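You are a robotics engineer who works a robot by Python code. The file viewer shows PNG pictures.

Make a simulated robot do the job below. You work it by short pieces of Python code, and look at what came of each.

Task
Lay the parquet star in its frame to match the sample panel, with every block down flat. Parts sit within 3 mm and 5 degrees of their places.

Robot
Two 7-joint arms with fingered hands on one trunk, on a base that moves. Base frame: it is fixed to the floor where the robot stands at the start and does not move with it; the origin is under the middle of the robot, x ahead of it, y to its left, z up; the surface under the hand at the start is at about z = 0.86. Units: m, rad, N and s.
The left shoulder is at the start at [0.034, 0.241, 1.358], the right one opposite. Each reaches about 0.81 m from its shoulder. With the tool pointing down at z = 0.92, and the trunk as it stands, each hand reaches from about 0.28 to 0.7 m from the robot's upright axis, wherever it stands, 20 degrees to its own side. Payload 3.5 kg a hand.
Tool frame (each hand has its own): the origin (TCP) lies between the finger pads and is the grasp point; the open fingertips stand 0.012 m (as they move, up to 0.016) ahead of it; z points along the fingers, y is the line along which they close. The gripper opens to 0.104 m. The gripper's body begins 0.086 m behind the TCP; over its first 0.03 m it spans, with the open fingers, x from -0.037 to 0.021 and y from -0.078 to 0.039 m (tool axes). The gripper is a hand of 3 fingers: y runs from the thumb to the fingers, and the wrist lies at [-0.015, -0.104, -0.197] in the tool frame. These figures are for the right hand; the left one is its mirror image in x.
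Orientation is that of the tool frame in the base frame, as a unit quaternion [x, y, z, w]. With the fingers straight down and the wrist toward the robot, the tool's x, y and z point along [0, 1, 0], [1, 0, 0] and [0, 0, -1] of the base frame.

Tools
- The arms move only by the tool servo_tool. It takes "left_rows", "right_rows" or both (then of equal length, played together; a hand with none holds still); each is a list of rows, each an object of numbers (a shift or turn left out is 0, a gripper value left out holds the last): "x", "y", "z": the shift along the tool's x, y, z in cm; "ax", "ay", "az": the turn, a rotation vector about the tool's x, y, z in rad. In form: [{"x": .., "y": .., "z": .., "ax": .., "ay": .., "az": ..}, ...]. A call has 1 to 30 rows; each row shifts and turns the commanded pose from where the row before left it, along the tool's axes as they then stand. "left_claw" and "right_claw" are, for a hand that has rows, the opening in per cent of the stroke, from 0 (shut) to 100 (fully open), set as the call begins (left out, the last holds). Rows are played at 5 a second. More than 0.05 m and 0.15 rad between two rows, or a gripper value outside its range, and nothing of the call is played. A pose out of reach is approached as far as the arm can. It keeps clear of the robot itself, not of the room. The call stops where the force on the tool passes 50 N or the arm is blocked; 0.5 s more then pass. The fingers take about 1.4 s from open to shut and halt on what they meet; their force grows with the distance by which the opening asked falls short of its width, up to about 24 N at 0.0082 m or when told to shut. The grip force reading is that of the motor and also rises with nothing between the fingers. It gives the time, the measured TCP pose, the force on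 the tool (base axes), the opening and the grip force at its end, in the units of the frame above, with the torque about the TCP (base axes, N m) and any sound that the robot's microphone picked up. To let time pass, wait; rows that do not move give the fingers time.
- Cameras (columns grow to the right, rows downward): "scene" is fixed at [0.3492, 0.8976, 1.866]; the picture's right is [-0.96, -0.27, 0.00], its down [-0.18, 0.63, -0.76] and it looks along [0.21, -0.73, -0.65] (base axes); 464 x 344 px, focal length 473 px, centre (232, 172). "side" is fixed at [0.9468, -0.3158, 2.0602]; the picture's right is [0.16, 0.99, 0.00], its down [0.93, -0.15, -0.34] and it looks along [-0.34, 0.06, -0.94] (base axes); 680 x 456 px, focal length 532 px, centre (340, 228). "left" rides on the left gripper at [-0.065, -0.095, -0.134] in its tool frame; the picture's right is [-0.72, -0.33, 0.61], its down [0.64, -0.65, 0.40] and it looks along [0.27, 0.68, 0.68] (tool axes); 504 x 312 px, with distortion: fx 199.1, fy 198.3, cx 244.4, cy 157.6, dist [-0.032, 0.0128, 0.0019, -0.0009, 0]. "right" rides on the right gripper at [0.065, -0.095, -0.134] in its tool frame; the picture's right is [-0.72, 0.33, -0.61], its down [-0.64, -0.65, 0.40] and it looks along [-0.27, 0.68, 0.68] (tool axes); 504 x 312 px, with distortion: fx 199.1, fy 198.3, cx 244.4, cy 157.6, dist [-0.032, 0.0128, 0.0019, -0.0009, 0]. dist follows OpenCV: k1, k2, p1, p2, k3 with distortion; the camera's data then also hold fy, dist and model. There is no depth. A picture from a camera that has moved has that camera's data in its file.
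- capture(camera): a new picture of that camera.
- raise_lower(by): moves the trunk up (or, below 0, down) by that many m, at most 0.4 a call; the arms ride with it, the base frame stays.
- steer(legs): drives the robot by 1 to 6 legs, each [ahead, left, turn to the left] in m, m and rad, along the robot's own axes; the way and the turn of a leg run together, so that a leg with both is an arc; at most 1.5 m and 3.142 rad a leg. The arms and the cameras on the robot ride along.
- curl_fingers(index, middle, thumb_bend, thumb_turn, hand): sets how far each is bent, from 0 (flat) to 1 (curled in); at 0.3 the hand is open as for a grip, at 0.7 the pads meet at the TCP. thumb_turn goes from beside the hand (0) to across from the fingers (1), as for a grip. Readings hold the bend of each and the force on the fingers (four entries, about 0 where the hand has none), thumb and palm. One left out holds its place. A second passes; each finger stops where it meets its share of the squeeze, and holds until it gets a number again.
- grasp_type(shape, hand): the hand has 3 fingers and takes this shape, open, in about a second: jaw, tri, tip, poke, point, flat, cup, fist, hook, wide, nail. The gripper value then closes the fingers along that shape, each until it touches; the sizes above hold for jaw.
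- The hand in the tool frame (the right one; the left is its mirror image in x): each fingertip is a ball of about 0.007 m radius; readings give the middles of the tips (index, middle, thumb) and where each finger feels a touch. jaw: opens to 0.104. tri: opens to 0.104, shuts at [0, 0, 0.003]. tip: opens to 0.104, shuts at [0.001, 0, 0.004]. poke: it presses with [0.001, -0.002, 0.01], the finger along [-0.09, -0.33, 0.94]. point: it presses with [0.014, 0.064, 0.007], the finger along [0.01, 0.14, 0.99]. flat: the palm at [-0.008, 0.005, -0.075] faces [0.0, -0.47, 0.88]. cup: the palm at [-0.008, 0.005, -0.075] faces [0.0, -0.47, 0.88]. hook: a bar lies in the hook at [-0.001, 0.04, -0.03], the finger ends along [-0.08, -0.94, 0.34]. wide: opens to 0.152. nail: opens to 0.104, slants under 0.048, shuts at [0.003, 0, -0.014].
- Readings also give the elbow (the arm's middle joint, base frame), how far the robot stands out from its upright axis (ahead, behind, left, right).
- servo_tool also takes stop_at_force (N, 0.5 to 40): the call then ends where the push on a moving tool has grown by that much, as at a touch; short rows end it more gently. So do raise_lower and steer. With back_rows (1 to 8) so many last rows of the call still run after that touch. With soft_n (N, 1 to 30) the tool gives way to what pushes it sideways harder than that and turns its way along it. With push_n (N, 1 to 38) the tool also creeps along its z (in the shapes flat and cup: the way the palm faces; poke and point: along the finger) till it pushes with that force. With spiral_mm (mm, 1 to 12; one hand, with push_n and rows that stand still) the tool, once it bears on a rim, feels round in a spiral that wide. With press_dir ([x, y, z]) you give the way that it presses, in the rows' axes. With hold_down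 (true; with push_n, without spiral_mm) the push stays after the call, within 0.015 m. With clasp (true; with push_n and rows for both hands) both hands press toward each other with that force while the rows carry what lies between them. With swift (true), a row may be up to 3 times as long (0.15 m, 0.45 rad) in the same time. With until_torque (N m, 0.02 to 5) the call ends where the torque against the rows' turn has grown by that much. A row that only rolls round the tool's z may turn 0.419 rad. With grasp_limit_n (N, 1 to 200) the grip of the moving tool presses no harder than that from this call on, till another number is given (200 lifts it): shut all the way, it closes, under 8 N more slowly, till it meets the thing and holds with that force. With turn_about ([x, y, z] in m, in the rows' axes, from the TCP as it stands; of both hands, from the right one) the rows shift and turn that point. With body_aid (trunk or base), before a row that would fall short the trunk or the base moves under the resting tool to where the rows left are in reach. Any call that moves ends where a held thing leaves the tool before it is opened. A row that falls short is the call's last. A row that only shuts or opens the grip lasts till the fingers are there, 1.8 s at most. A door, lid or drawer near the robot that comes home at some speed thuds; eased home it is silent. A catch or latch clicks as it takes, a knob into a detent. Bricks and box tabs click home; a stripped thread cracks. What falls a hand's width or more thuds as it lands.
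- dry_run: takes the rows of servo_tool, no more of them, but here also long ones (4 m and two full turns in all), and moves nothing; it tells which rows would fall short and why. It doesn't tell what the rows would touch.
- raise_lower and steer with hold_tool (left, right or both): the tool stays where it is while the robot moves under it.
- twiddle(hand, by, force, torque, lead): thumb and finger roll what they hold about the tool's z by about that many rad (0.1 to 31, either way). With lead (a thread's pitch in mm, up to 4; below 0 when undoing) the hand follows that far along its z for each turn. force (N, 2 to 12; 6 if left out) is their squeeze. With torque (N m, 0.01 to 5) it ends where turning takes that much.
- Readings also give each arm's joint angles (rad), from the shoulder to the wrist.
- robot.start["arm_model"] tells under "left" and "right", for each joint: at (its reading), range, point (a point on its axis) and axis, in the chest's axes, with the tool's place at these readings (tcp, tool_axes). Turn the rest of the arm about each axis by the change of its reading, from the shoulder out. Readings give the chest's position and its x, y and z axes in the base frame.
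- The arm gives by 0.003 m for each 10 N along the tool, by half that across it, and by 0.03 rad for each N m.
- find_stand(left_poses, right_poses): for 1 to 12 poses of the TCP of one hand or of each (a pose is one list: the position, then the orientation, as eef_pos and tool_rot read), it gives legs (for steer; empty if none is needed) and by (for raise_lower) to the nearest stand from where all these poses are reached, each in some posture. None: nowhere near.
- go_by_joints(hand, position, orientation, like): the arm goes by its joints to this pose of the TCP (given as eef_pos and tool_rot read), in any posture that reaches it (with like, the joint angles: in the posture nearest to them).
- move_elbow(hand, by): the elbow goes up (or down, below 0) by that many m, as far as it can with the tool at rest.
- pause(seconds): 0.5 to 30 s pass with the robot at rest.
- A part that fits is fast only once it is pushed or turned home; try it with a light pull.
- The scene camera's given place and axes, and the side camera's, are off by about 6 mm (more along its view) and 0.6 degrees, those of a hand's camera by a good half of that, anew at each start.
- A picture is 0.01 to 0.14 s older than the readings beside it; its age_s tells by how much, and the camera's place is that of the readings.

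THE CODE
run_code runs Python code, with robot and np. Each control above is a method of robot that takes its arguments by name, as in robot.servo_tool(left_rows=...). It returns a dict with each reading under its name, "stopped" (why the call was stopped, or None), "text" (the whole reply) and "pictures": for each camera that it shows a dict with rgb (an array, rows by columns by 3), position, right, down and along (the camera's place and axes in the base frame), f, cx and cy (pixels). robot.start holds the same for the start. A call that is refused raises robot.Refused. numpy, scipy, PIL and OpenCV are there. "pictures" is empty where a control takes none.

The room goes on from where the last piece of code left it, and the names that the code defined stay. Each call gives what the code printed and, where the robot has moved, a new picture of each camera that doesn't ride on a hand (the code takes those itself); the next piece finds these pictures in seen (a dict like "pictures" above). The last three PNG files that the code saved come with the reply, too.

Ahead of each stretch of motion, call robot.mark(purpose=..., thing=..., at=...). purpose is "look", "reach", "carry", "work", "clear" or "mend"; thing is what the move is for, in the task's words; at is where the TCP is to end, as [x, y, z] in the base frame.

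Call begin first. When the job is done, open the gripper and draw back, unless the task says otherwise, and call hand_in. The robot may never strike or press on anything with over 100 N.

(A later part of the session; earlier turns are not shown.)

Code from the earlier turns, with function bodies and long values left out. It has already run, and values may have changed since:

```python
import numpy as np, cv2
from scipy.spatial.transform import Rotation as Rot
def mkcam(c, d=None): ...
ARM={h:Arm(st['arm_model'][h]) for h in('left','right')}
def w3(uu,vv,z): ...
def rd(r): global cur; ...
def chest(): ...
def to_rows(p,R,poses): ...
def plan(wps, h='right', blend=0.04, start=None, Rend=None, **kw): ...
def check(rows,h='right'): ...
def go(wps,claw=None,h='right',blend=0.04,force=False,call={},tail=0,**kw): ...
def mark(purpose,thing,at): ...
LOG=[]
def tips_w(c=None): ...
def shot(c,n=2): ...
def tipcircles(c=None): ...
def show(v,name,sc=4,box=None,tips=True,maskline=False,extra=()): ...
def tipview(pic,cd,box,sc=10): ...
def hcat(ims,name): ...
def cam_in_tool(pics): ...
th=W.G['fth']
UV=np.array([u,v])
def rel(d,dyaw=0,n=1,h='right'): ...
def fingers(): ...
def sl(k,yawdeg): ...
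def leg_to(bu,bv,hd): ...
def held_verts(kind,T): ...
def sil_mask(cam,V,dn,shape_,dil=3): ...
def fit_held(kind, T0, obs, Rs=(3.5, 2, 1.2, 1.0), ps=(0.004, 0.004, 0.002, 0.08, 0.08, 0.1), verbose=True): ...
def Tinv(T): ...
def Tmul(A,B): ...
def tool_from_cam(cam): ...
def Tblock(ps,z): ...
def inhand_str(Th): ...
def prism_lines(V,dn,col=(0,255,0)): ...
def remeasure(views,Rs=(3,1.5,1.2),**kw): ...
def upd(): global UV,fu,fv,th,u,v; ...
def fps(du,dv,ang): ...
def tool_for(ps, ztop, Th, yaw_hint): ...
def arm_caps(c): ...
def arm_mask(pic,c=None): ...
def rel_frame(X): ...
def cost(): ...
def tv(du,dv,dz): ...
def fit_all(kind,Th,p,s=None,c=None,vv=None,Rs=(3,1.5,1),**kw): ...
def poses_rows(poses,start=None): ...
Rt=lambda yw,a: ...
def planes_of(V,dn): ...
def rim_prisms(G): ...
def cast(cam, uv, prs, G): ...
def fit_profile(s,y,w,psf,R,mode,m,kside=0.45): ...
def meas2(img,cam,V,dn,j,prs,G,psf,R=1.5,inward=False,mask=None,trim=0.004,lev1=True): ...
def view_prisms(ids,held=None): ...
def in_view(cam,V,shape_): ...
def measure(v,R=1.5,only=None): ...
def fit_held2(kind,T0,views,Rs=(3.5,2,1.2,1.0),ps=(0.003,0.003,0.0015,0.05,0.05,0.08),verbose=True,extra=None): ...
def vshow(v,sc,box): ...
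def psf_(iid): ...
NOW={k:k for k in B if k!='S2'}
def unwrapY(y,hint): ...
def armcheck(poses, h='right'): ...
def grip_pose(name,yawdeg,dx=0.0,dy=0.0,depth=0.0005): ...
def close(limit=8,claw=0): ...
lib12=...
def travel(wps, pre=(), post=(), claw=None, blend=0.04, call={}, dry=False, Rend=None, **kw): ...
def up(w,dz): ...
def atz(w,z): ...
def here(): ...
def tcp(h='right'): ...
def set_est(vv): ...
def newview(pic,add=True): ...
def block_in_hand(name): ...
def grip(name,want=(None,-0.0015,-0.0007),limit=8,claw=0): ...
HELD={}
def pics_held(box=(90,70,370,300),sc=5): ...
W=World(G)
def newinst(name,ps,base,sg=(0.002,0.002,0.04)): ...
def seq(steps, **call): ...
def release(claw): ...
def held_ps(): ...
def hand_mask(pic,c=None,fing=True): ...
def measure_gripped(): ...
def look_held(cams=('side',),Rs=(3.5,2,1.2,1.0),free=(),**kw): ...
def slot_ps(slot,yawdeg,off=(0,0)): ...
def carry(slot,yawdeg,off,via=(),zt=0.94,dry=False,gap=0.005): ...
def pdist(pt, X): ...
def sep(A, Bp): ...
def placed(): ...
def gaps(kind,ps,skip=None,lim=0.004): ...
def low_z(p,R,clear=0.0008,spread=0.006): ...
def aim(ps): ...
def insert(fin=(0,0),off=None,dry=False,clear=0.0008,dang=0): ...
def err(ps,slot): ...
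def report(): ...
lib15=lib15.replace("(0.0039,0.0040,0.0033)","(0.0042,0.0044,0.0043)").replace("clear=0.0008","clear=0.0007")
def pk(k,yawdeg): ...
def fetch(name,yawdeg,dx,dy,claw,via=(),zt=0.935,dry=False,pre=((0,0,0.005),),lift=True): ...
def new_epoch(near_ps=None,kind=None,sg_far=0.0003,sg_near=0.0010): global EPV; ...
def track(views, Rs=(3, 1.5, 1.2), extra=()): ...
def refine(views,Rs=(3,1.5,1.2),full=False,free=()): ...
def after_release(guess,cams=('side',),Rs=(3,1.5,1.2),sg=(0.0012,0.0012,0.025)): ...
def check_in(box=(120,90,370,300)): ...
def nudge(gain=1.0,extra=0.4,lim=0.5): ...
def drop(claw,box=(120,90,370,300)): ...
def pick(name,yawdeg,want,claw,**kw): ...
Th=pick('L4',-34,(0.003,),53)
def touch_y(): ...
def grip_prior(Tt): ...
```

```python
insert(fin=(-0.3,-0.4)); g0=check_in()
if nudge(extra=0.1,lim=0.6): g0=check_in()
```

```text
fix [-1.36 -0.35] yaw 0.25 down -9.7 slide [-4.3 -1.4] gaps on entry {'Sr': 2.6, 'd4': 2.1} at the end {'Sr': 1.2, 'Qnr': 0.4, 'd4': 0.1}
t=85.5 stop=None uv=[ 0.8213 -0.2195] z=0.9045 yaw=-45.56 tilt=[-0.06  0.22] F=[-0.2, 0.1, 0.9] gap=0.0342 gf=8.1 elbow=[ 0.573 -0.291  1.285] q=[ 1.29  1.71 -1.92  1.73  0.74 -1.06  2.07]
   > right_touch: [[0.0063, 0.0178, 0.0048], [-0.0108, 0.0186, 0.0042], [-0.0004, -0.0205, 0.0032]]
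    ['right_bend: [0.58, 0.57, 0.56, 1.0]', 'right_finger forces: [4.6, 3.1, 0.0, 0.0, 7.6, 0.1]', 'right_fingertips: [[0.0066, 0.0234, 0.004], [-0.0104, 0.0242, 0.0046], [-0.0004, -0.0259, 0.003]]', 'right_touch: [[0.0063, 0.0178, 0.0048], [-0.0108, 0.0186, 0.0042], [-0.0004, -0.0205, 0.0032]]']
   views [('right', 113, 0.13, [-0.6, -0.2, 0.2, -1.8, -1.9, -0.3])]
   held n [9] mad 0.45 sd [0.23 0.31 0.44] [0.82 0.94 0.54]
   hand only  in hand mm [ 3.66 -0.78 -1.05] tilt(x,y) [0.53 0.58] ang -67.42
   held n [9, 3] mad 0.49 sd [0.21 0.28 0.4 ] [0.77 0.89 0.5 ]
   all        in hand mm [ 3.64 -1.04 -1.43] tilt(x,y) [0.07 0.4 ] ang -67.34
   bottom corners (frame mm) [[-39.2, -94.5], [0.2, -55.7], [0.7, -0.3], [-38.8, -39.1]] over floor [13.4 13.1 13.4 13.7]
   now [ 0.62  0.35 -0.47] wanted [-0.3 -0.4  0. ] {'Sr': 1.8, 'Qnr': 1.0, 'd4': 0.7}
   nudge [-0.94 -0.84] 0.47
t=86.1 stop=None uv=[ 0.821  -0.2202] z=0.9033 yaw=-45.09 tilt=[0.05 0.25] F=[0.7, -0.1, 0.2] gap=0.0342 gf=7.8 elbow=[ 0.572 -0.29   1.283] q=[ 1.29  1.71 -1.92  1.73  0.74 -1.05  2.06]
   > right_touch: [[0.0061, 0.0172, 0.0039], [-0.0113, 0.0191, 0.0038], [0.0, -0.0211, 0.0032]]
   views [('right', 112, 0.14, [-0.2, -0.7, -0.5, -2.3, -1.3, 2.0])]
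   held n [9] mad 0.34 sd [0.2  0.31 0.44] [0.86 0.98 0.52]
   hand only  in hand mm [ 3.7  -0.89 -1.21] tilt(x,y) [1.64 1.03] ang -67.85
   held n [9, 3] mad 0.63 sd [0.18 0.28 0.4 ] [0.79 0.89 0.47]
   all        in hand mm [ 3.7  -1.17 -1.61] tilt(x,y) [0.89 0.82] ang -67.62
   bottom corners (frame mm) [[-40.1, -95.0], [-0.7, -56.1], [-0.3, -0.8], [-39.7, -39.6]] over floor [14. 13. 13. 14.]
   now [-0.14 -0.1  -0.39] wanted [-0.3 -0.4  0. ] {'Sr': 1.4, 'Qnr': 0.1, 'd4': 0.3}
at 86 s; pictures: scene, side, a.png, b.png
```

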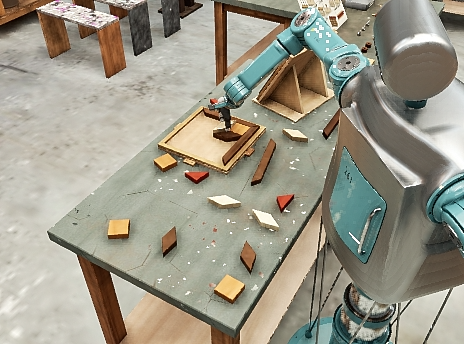

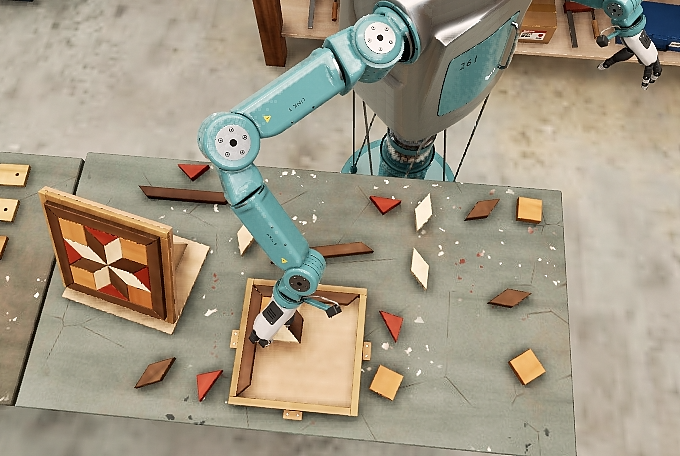

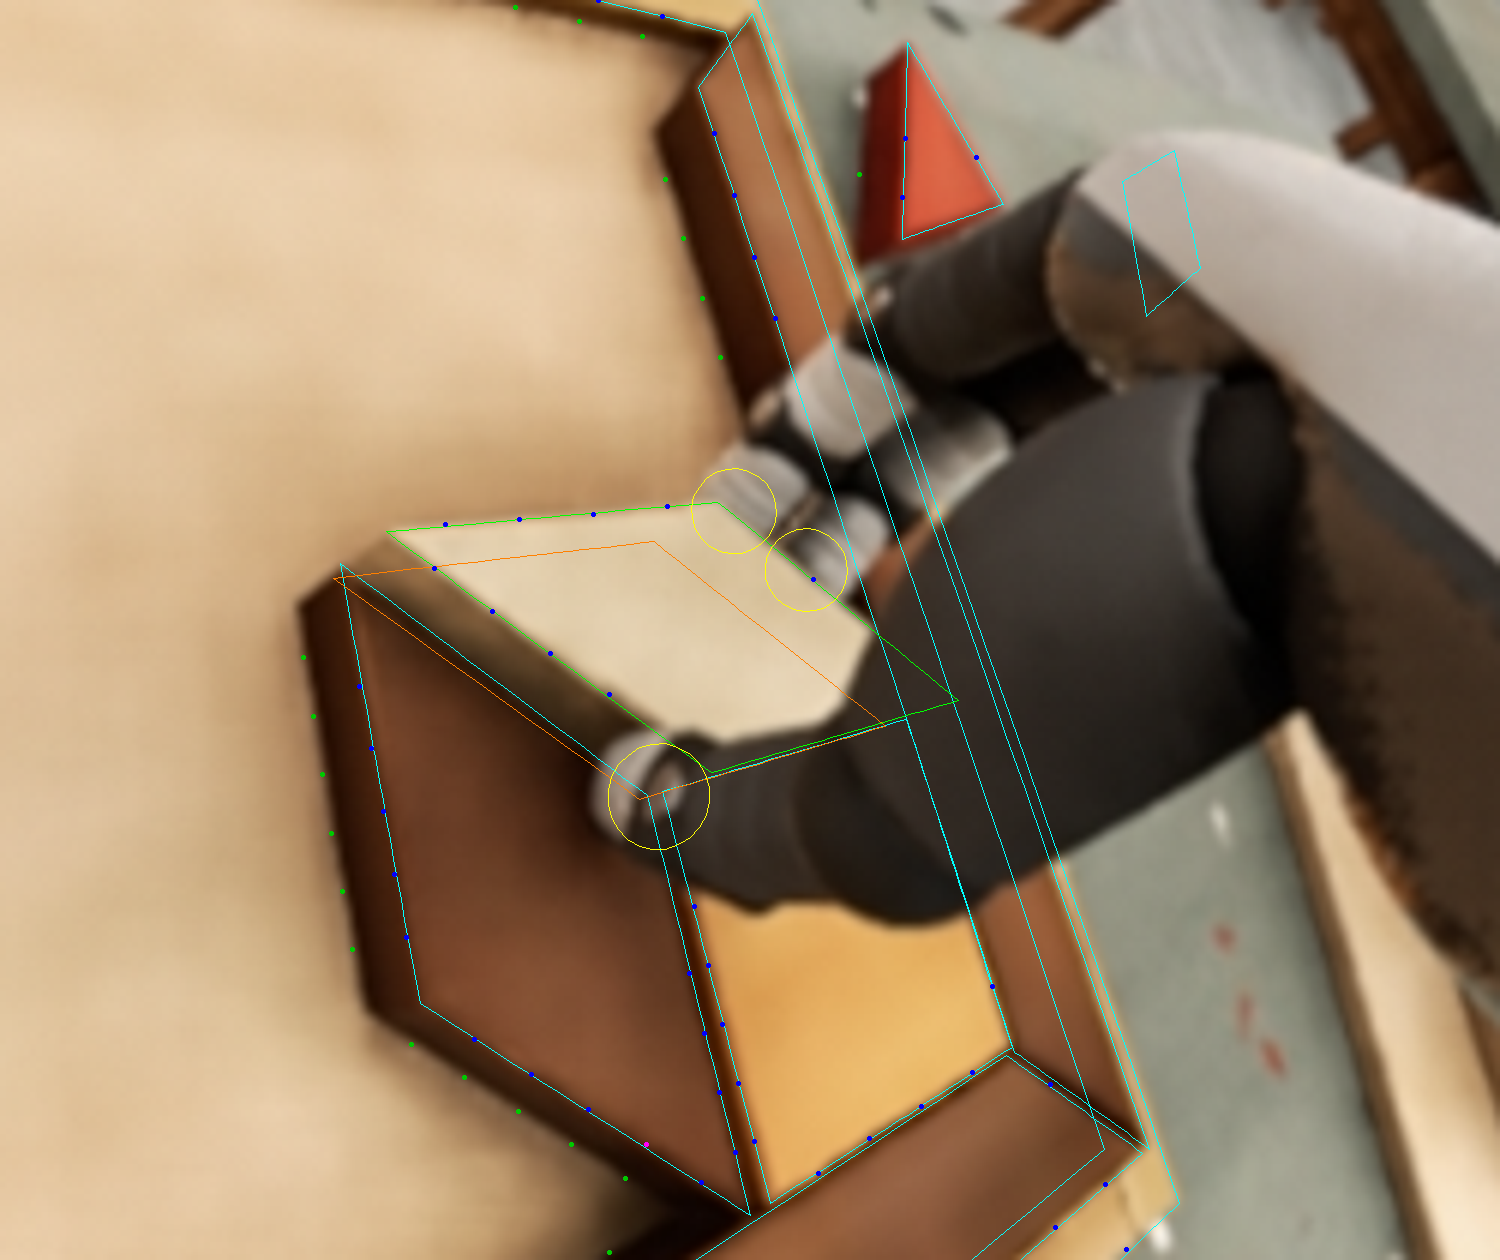

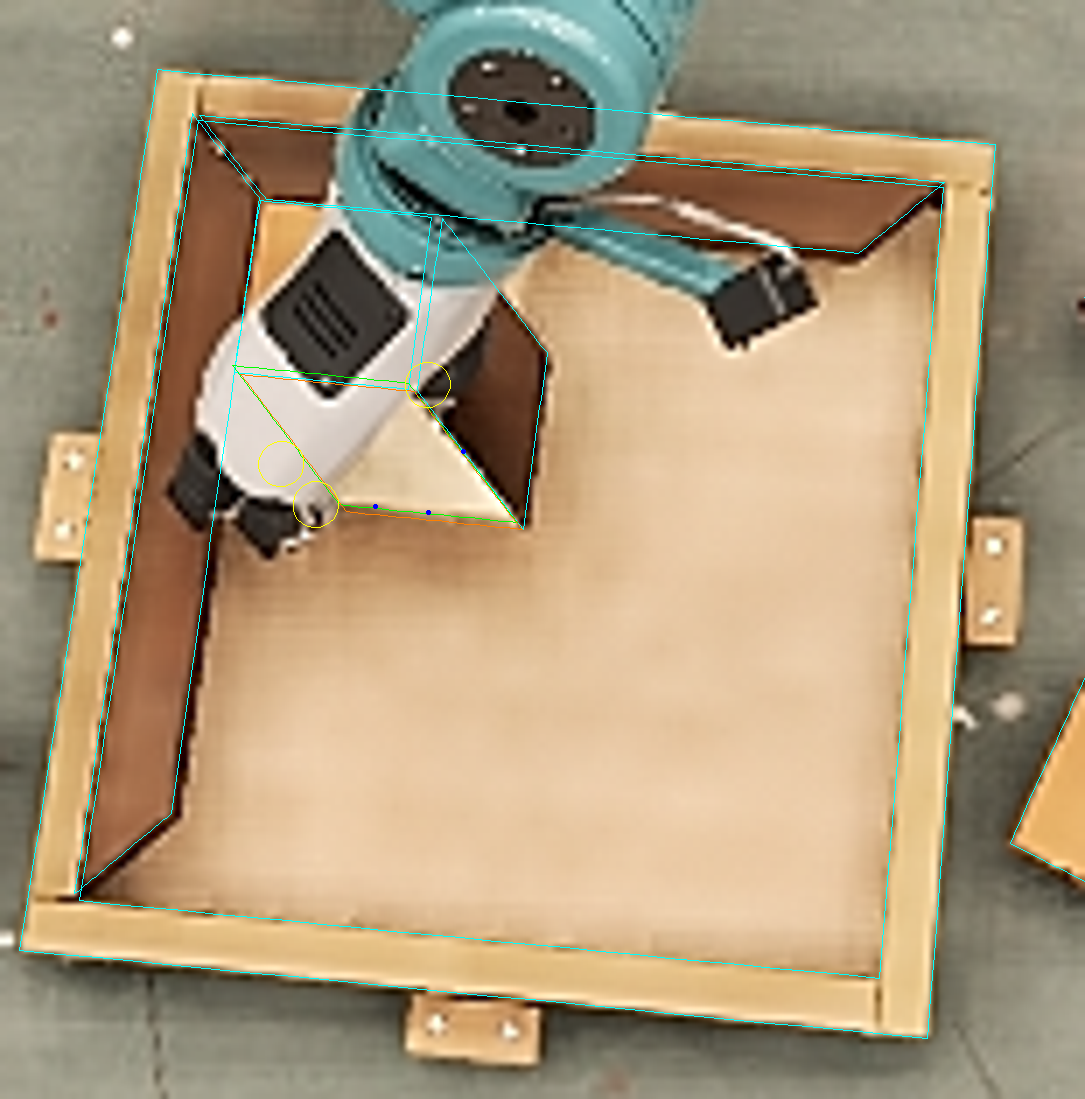

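```python
k=drop(45)
lib15=lib15.replace("    n=max(1,int(np.ceil(np.linalg.norm(b)/2.5)));","    b=b*(1+0.9/max(np.linalg.norm(b),1e-6)) if np.linalg.norm(b)>1 else b\n    n=max(1,int(np.ceil(np.linalg.norm(b)/2.5)));"); open('lib15.py','w').write(lib15); exec(lib15)
# sample panel as a point cloud (table axes)
pa,pb_=np.array([0.835,-0.452,0.865]),np.array([0.770,-0.725,0.865]); pt1,pt2=np.array([0.686,-0.412,1.127]),np.array([0.621,-0.683,1.127]); pc,pd_=np.array([0.635,-0.410,0.865]),np.array([0.57,-0.683,0.865])
PAN=[]
for f in np.linspace(0,1,20):
    A_,B_,C_=pa+(pb_-pa)*f,pt1+(pt2-pt1)*f,pc+(pd_-pc)*f
    for g_ in np.linspace(0,1,24):
        PAN+= [A_+(B_-A_)*g_+[0.018,0,0.008],A_+(B_-A_)*g_-[0.012,0,0],A_+(C_-A_)*g_+[0,0,0.005]]
        if 0.1<f<0.9: PAN.append(C_+[0.02,0,0]+(A_+(B_-A_)*0.7-C_)*g_)
PAN=np.array([w3(*x) for x in PAN])
from scipy.spatial import cKDTree
PT=cKDTree(PAN)
def armcheck(poses,h='right'):
    ch=chest(); q=np.array(cur[h+'_joint angles']); E=[]
    for p,R in poses:
        q,e,P_=ARM[h].ik(p,R,q,ch,20); c=dict(cur); c['right_joint angles']=q; c['right_eef_pos']=p; c['right_tool_rot']=Rot.from_matrix(R).as_quat()
        d=min(PT.query(a+(b-a)*np.linspace(0,1,8)[:,None])[0].min()-r for a,b,r in arm_caps(c)[:-1])
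        E.append(np.r_[UV@P_[3][:2],P_[3][2],e,d])
    return np.array(E)
lib12=lib12.replace("'elbow min z %.3f'%A[:,2].min())","'elbow min z %.3f panel %.3f'%(A[:,2].min(),A[:,4].min()),'ik err %.4f'%A[:,3].max(),'elbow end',A[-1,:3].round(2))").replace("if dry or 'every row is in reach' not in t:","if dry or 'every row is in reach' not in t or A[:,4].min()<0.025:")
lib12=lib12[:lib12.index('def refine')]; open('lib12.py','w').write(lib12); exec(lib12)
print(UV@W.I[NOW['T1']]['ps'][:2],np.degrees(W.I[NOW['T1']]['ps'][2]-th))
fetch('T1',4,0,0.003,55,via=[np.r_[w3(0.62,-0.33,0.94),th-0.3]],dry=True)
```

```text
t=87.3 stop=None uv=[ 0.8209 -0.2201] z=0.9034 yaw=-45.09 tilt=[0.05 0.25] F=[0.5, 1.2, 0.0] gap=0.0454 gf=0.0 elbow=[ 0.572 -0.29   1.283] q=[ 1.29  1.71 -1.92  1.73  0.74 -1.05  2.06]
    ['right_bend: [0.52, 0.52, 0.54, 1.0]', 'right_finger forces: [0.0, 0.0, 0.0, 0.0, 0.1, 0.0]', 'right_fingertips: [[0.0056, 0.0309, 0.0041], [-0.0114, 0.0311, 0.0043], [-0.0002, -0.031, 0.0032]]']
   views [('right', 124, 0.13, [0.1, -0.1, -0.2, -1.5, -1.0, -0.7]), ('side', 150, 0.1, '')]
   laid L4 [ 2.74 -0.3   1.41] drop shift [ 2.88 -0.2   1.8 ] sd [0.18 0.21 0.26]
   S2 Sr [-0.67 -0.56  0.09] {'Sn': 1.4, 'Qnr': 0.0, 'd5': 0.6}
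   S4 Sn [ 0.06  1.04 -0.02] {'Sr': 1.4, 'Qnr': 0.6, 'd4': 0.9}
   Q2 Qnr [ 0.05 -1.18 -0.05] {'Sr': 0.0, 'Sn': 0.6, 'd4': 2.9}
   D2 d4 [ 0.49  1.24 -0.98] {'Sn': 0.9, 'Qnr': 2.9, 'd5': 1.2}
   L4 d5 [ 2.74 -0.3   1.41] {'Sr': 0.6, 'd4': 1.2}
[ 0.4449 -0.4837] 4.282950925029223
NOT MOVED: 16 right hand would fall short: row 10, 11, 12, 13 (row 10: joint 2, 7 at its end (1 is at the shoulder); short by 0.028 m and 0.052 rad; another posture of the arm reaches the last pose; with body_aid the robot looks for a place from which the rows are in reach) elbow min z 1.284 panel 0.066 ik err 0.0829 elbow end [ 0.35 -0.36  1.37]
at 87 s; pictures: scene, side, a.png, b.png
```

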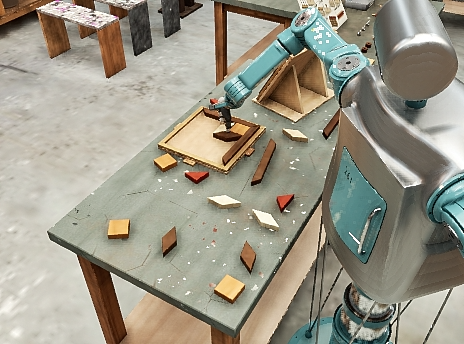

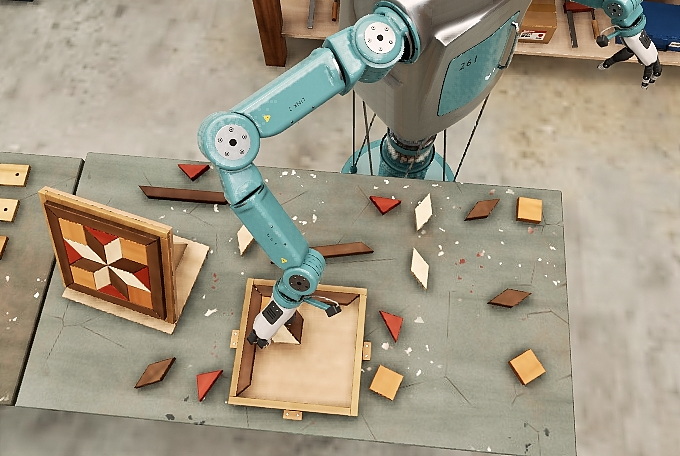

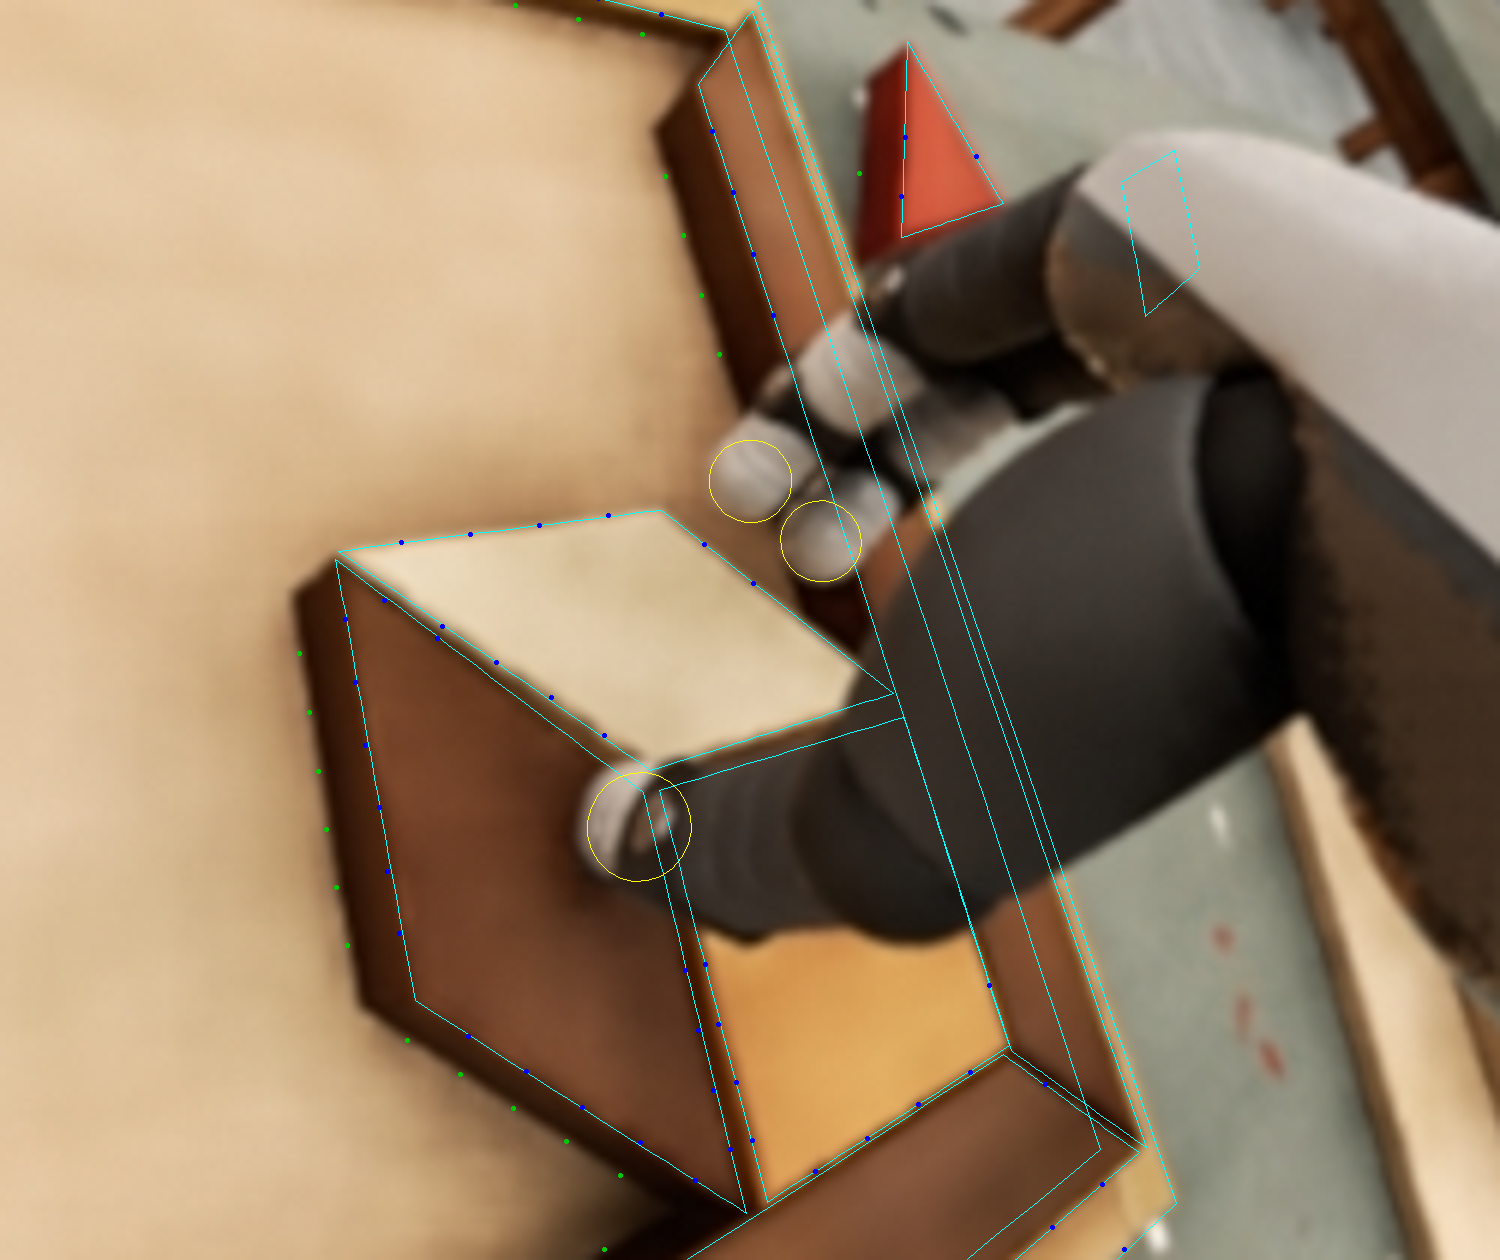

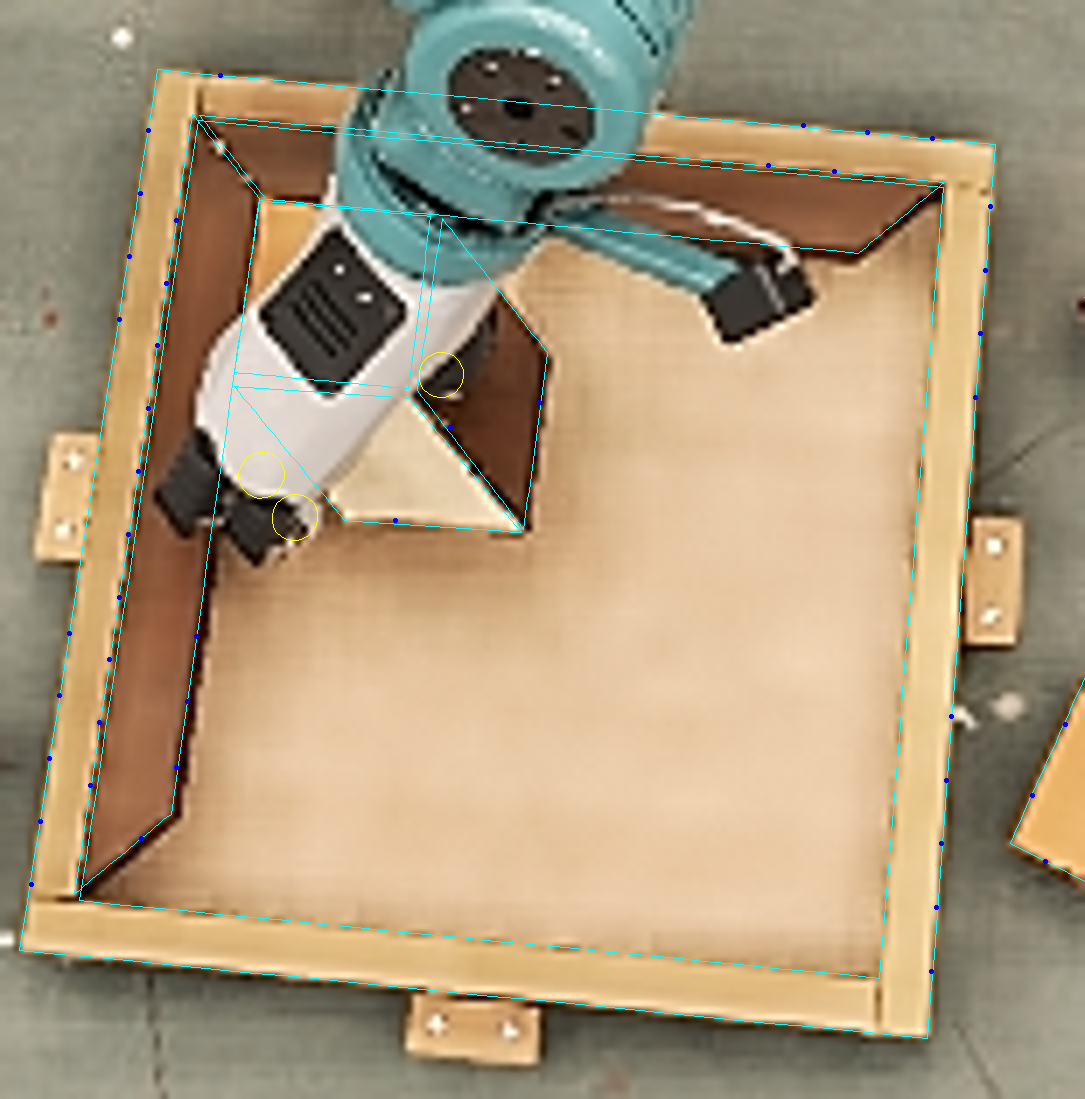

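```python
def pick(name,yawdeg,want,claw,limit=8,**kw):
    vv=fetch(name,yawdeg,-want[0],-want[1],claw,**kw)
    if vv is None: return None
    return pick2(name,want,limit)
def pick2(name,want,limit=8):
    vv=HELD['views'][0]; report(); vshow(HELD['views'][1],7,(225,268,380,425)).save('b.png')
    Th=block_in_hand(name); assert np.all(np.abs(Th[0]-[want[0],want[1],0])<0.005) and vv['n']>12,'check'
    zr_=tool_from_cam(mkcam(vv['pic'],W.CD['right']))[0][2]-W.G['zt']-W.G['h']; dz=(zr_-Th[0][2])*0.4
    grip(name,want=(want[0],want[1] if abs(Th[0][1]-want[1])>0.0012 else None,-0.0008-dz),limit=limit); Th=measure_gripped(); vshow(HELD['views'][0],6,(140,110,320,280)).save('c.png'); return Th
vv=fetch('T3',-58,0.0002,-0.0018,53)
vshow(vv,6,(140,110,340,280)).save('a.png'); vshow(HELD['views'][1],7,(225,268,420,425)).save('b.png'); report(); fingers()
```

```text
t=90.1 stop=None uv=[0.7747 0.0377] z=0.8805 yaw=-58.22 tilt=[-0.11 -0.02] F=[-0.1, 0.7, 0.1] gap=0.0544 gf=0.0 elbow=[ 0.663 -0.115  1.225] q=[ 1.33  1.01 -1.87  1.64  0.98 -1.59  2.62]
   rows 12 miss mm [-0.67  0.53  0.23] yaw deg 0.19
   views [('right', 68, 0.16, [-0.0, -0.1, -0.2, -0.2, -1.5, -1.5]), ('side', 187, 0.1, '')]
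    in hand mm [1.25 2.57 0.41] tilt(x,y) [-0.03  0.11] ang -179.47 z by readings 0.39
   S2 Sr [-0.71 -0.7   0.2 ] {'Sn': 1.8, 'Qnr': 0.4, 'd5': 1.0}
   S4 Sn [-0.18  1.04 -0.03] {'Sr': 1.8, 'Qnr': 0.6, 'd4': 0.9}
   Q2 Qnr [-0.2  -1.08 -0.01] {'Sr': 0.4, 'Sn': 0.6, 'd4': 2.8}
   D2 d4 [ 0.23  1.29 -1.01] {'Sn': 0.9, 'Qnr': 2.8, 'd5': 1.3}
   L4 d5 [ 2.5  -0.25  1.27] {'Sr': 1.0, 'd4': 1.3}
    ['right_bend: [0.49, 0.49, 0.49, 1.0]', 'right_finger forces: [0.1, 0.0, 0.1, 0.0, 0.0, 0.1]', 'right_fingertips: [[0.006, 0.0339, 0.0038], [-0.0109, 0.0348, 0.0042], [-0.0001, -0.0347, 0.0033]]']
at 90 s; pictures: scene, side, a.png, b.png
```

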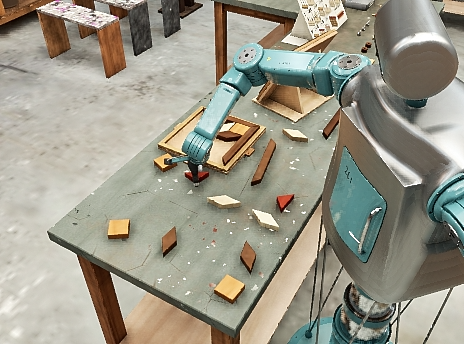

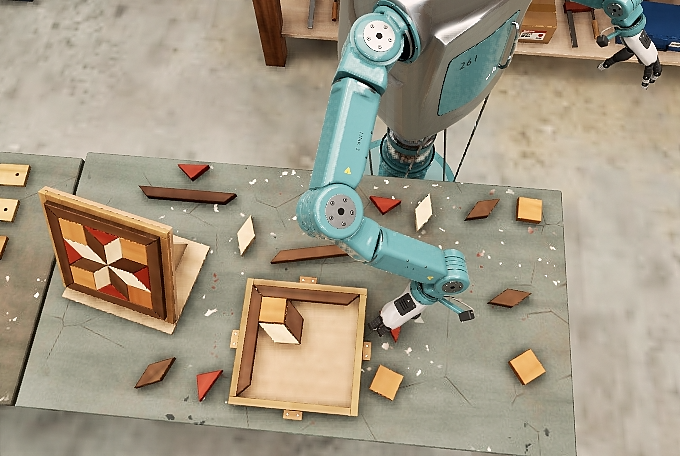

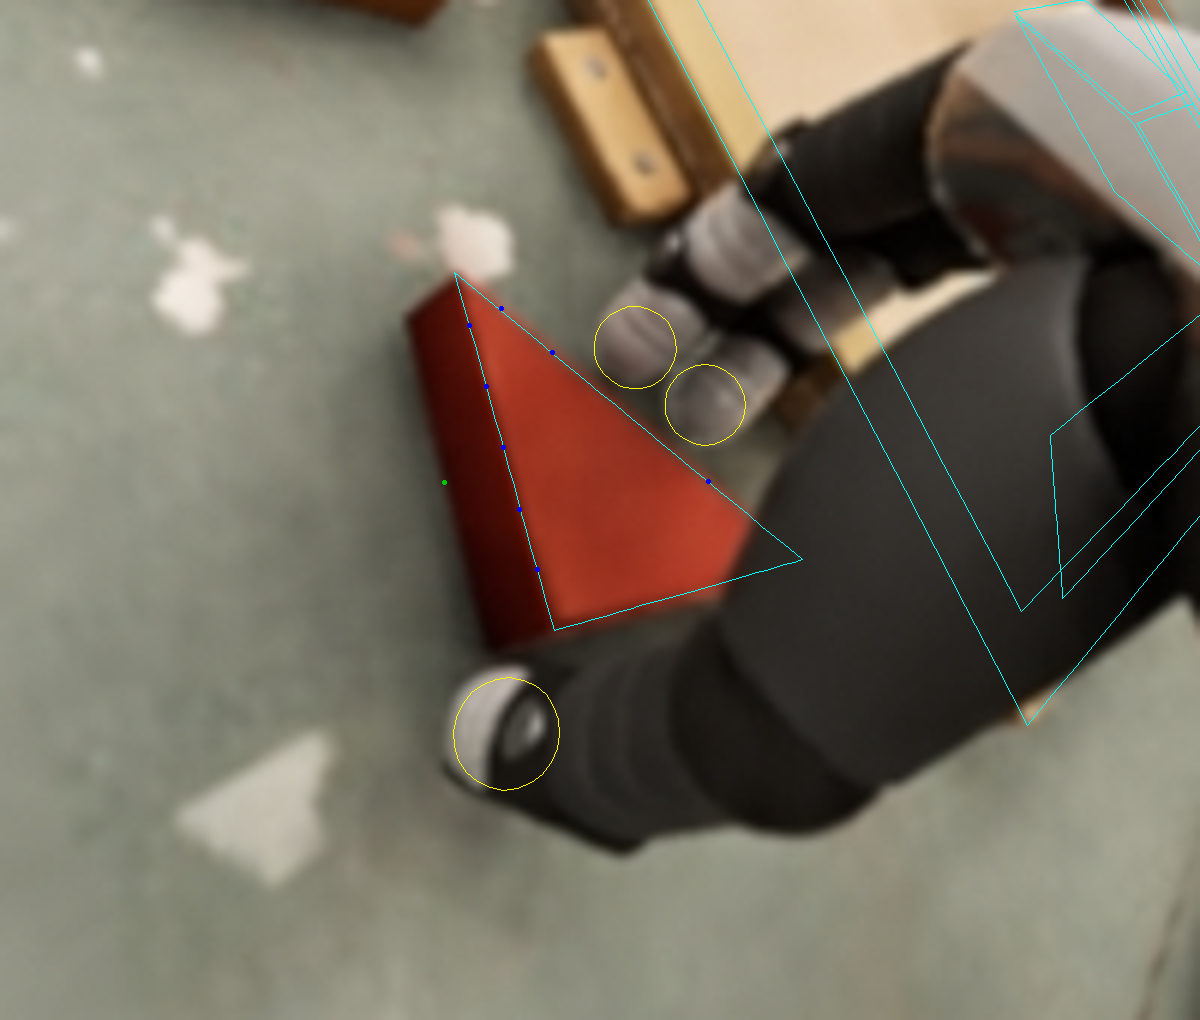

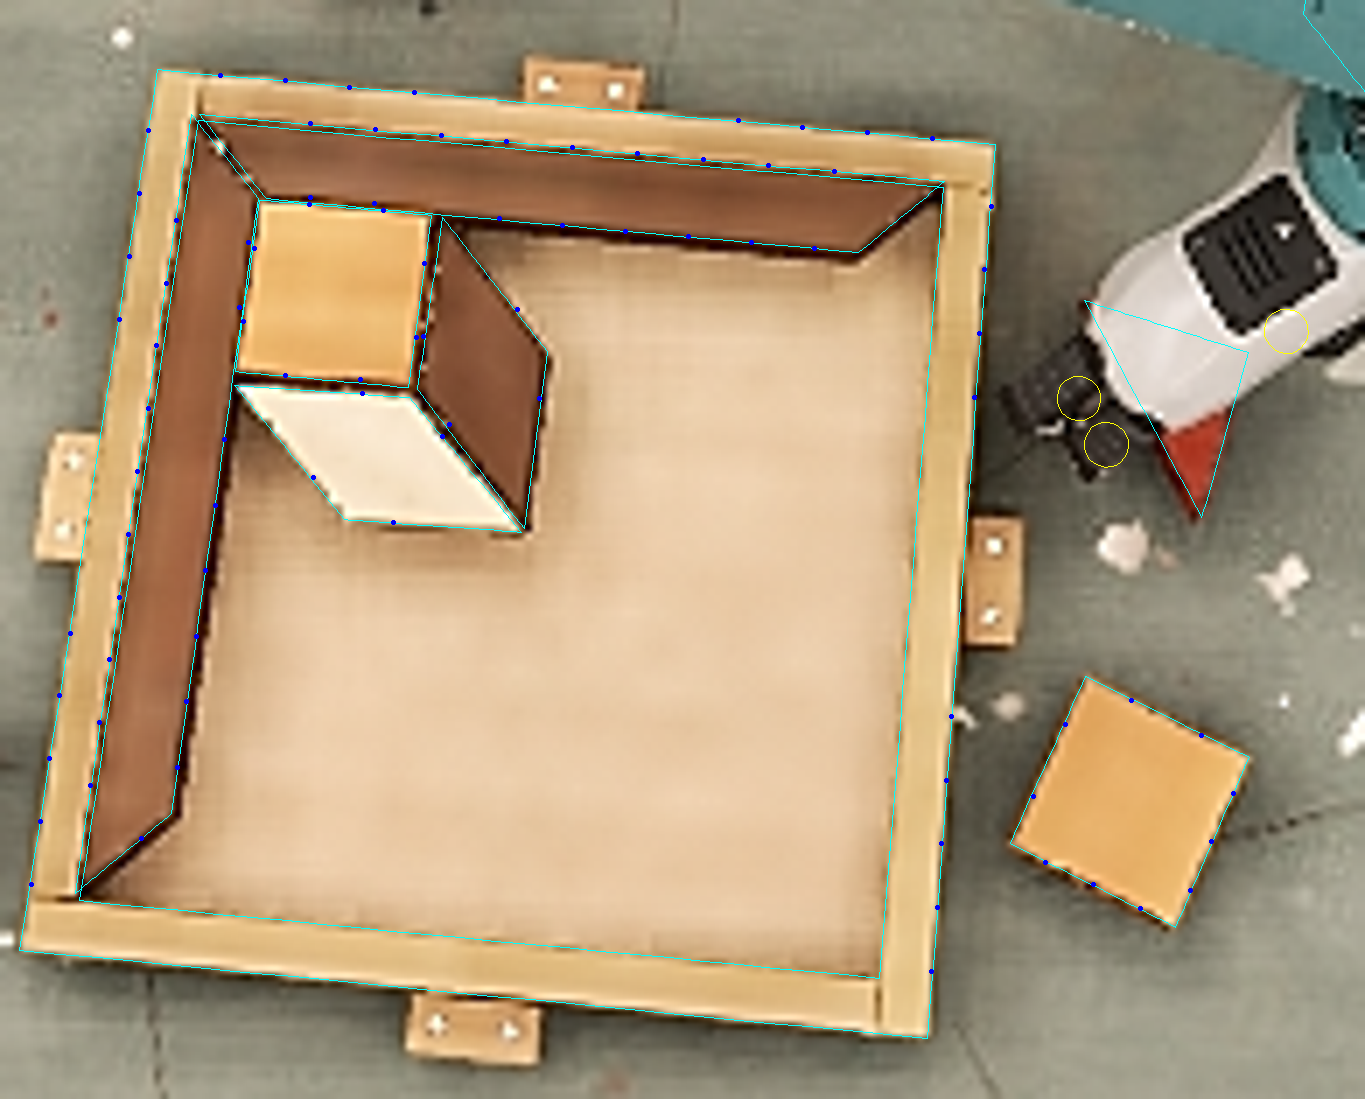

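```python
Th=pick2('T3',(-0.0002,0.0018))
```

```text
S2 Sr [-0.71 -0.7   0.2 ] {'Sn': 1.8, 'Qnr': 0.4, 'd5': 1.0}
   S4 Sn [-0.18  1.04 -0.03] {'Sr': 1.8, 'Qnr': 0.6, 'd4': 0.9}
   Q2 Qnr [-0.2  -1.08 -0.01] {'Sr': 0.4, 'Sn': 0.6, 'd4': 2.8}
   D2 d4 [ 0.23  1.29 -1.01] {'Sn': 0.9, 'Qnr': 2.8, 'd5': 1.3}
   L4 d5 [ 2.5  -0.25  1.27] {'Sr': 1.0, 'd4': 1.3}
   before in hand mm [1.25 2.57 0.41] tilt(x,y) [-0.03  0.11] ang -179.47 fix [1.4 0.  1.2]
t=91.8 stop=None uv=[0.7757 0.038 ] z=0.8794 yaw=-58.22 tilt=[-0.11 -0.02] F=[-0.6, 0.2, 0.2] gap=0.0341 gf=7.8 elbow=[ 0.665 -0.113  1.226] q=[ 1.33  1.01 -1.87  1.64  0.98 -1.58  2.62]
   > right_touch: [[0.0059, 0.0174, 0.0044], [-0.0113, 0.0168, 0.0048], [-0.0008, -0.0222, 0.0036]]
    ['right_bend: [0.58, 0.58, 0.56, 1.0]', 'right_finger forces: [2.5, 2.5, 0.0, 0.0, 5.0, 0.1]', 'right_fingertips: [[0.0054, 0.0236, 0.0042], [-0.011, 0.023, 0.0035], [0.0005, -0.0281, 0.0032]]', 'right_touch: [[0.0059, 0.0174, 0.0044], [-0.0113, 0.0168, 0.0048], [-0.0008, -0.0222, 0.0036]]']
   views [('right', 66, 0.17, [1.0, -0.2, -0.0, -1.0, -0.3, -1.5]), ('side', 187, 0.09, '')]
   gripped in hand mm [ 0.21  1.52 -0.83] tilt(x,y) [-0.03  0.1 ] ang -179.01
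at 92 s; pictures: scene, side, b.png, c.png
```

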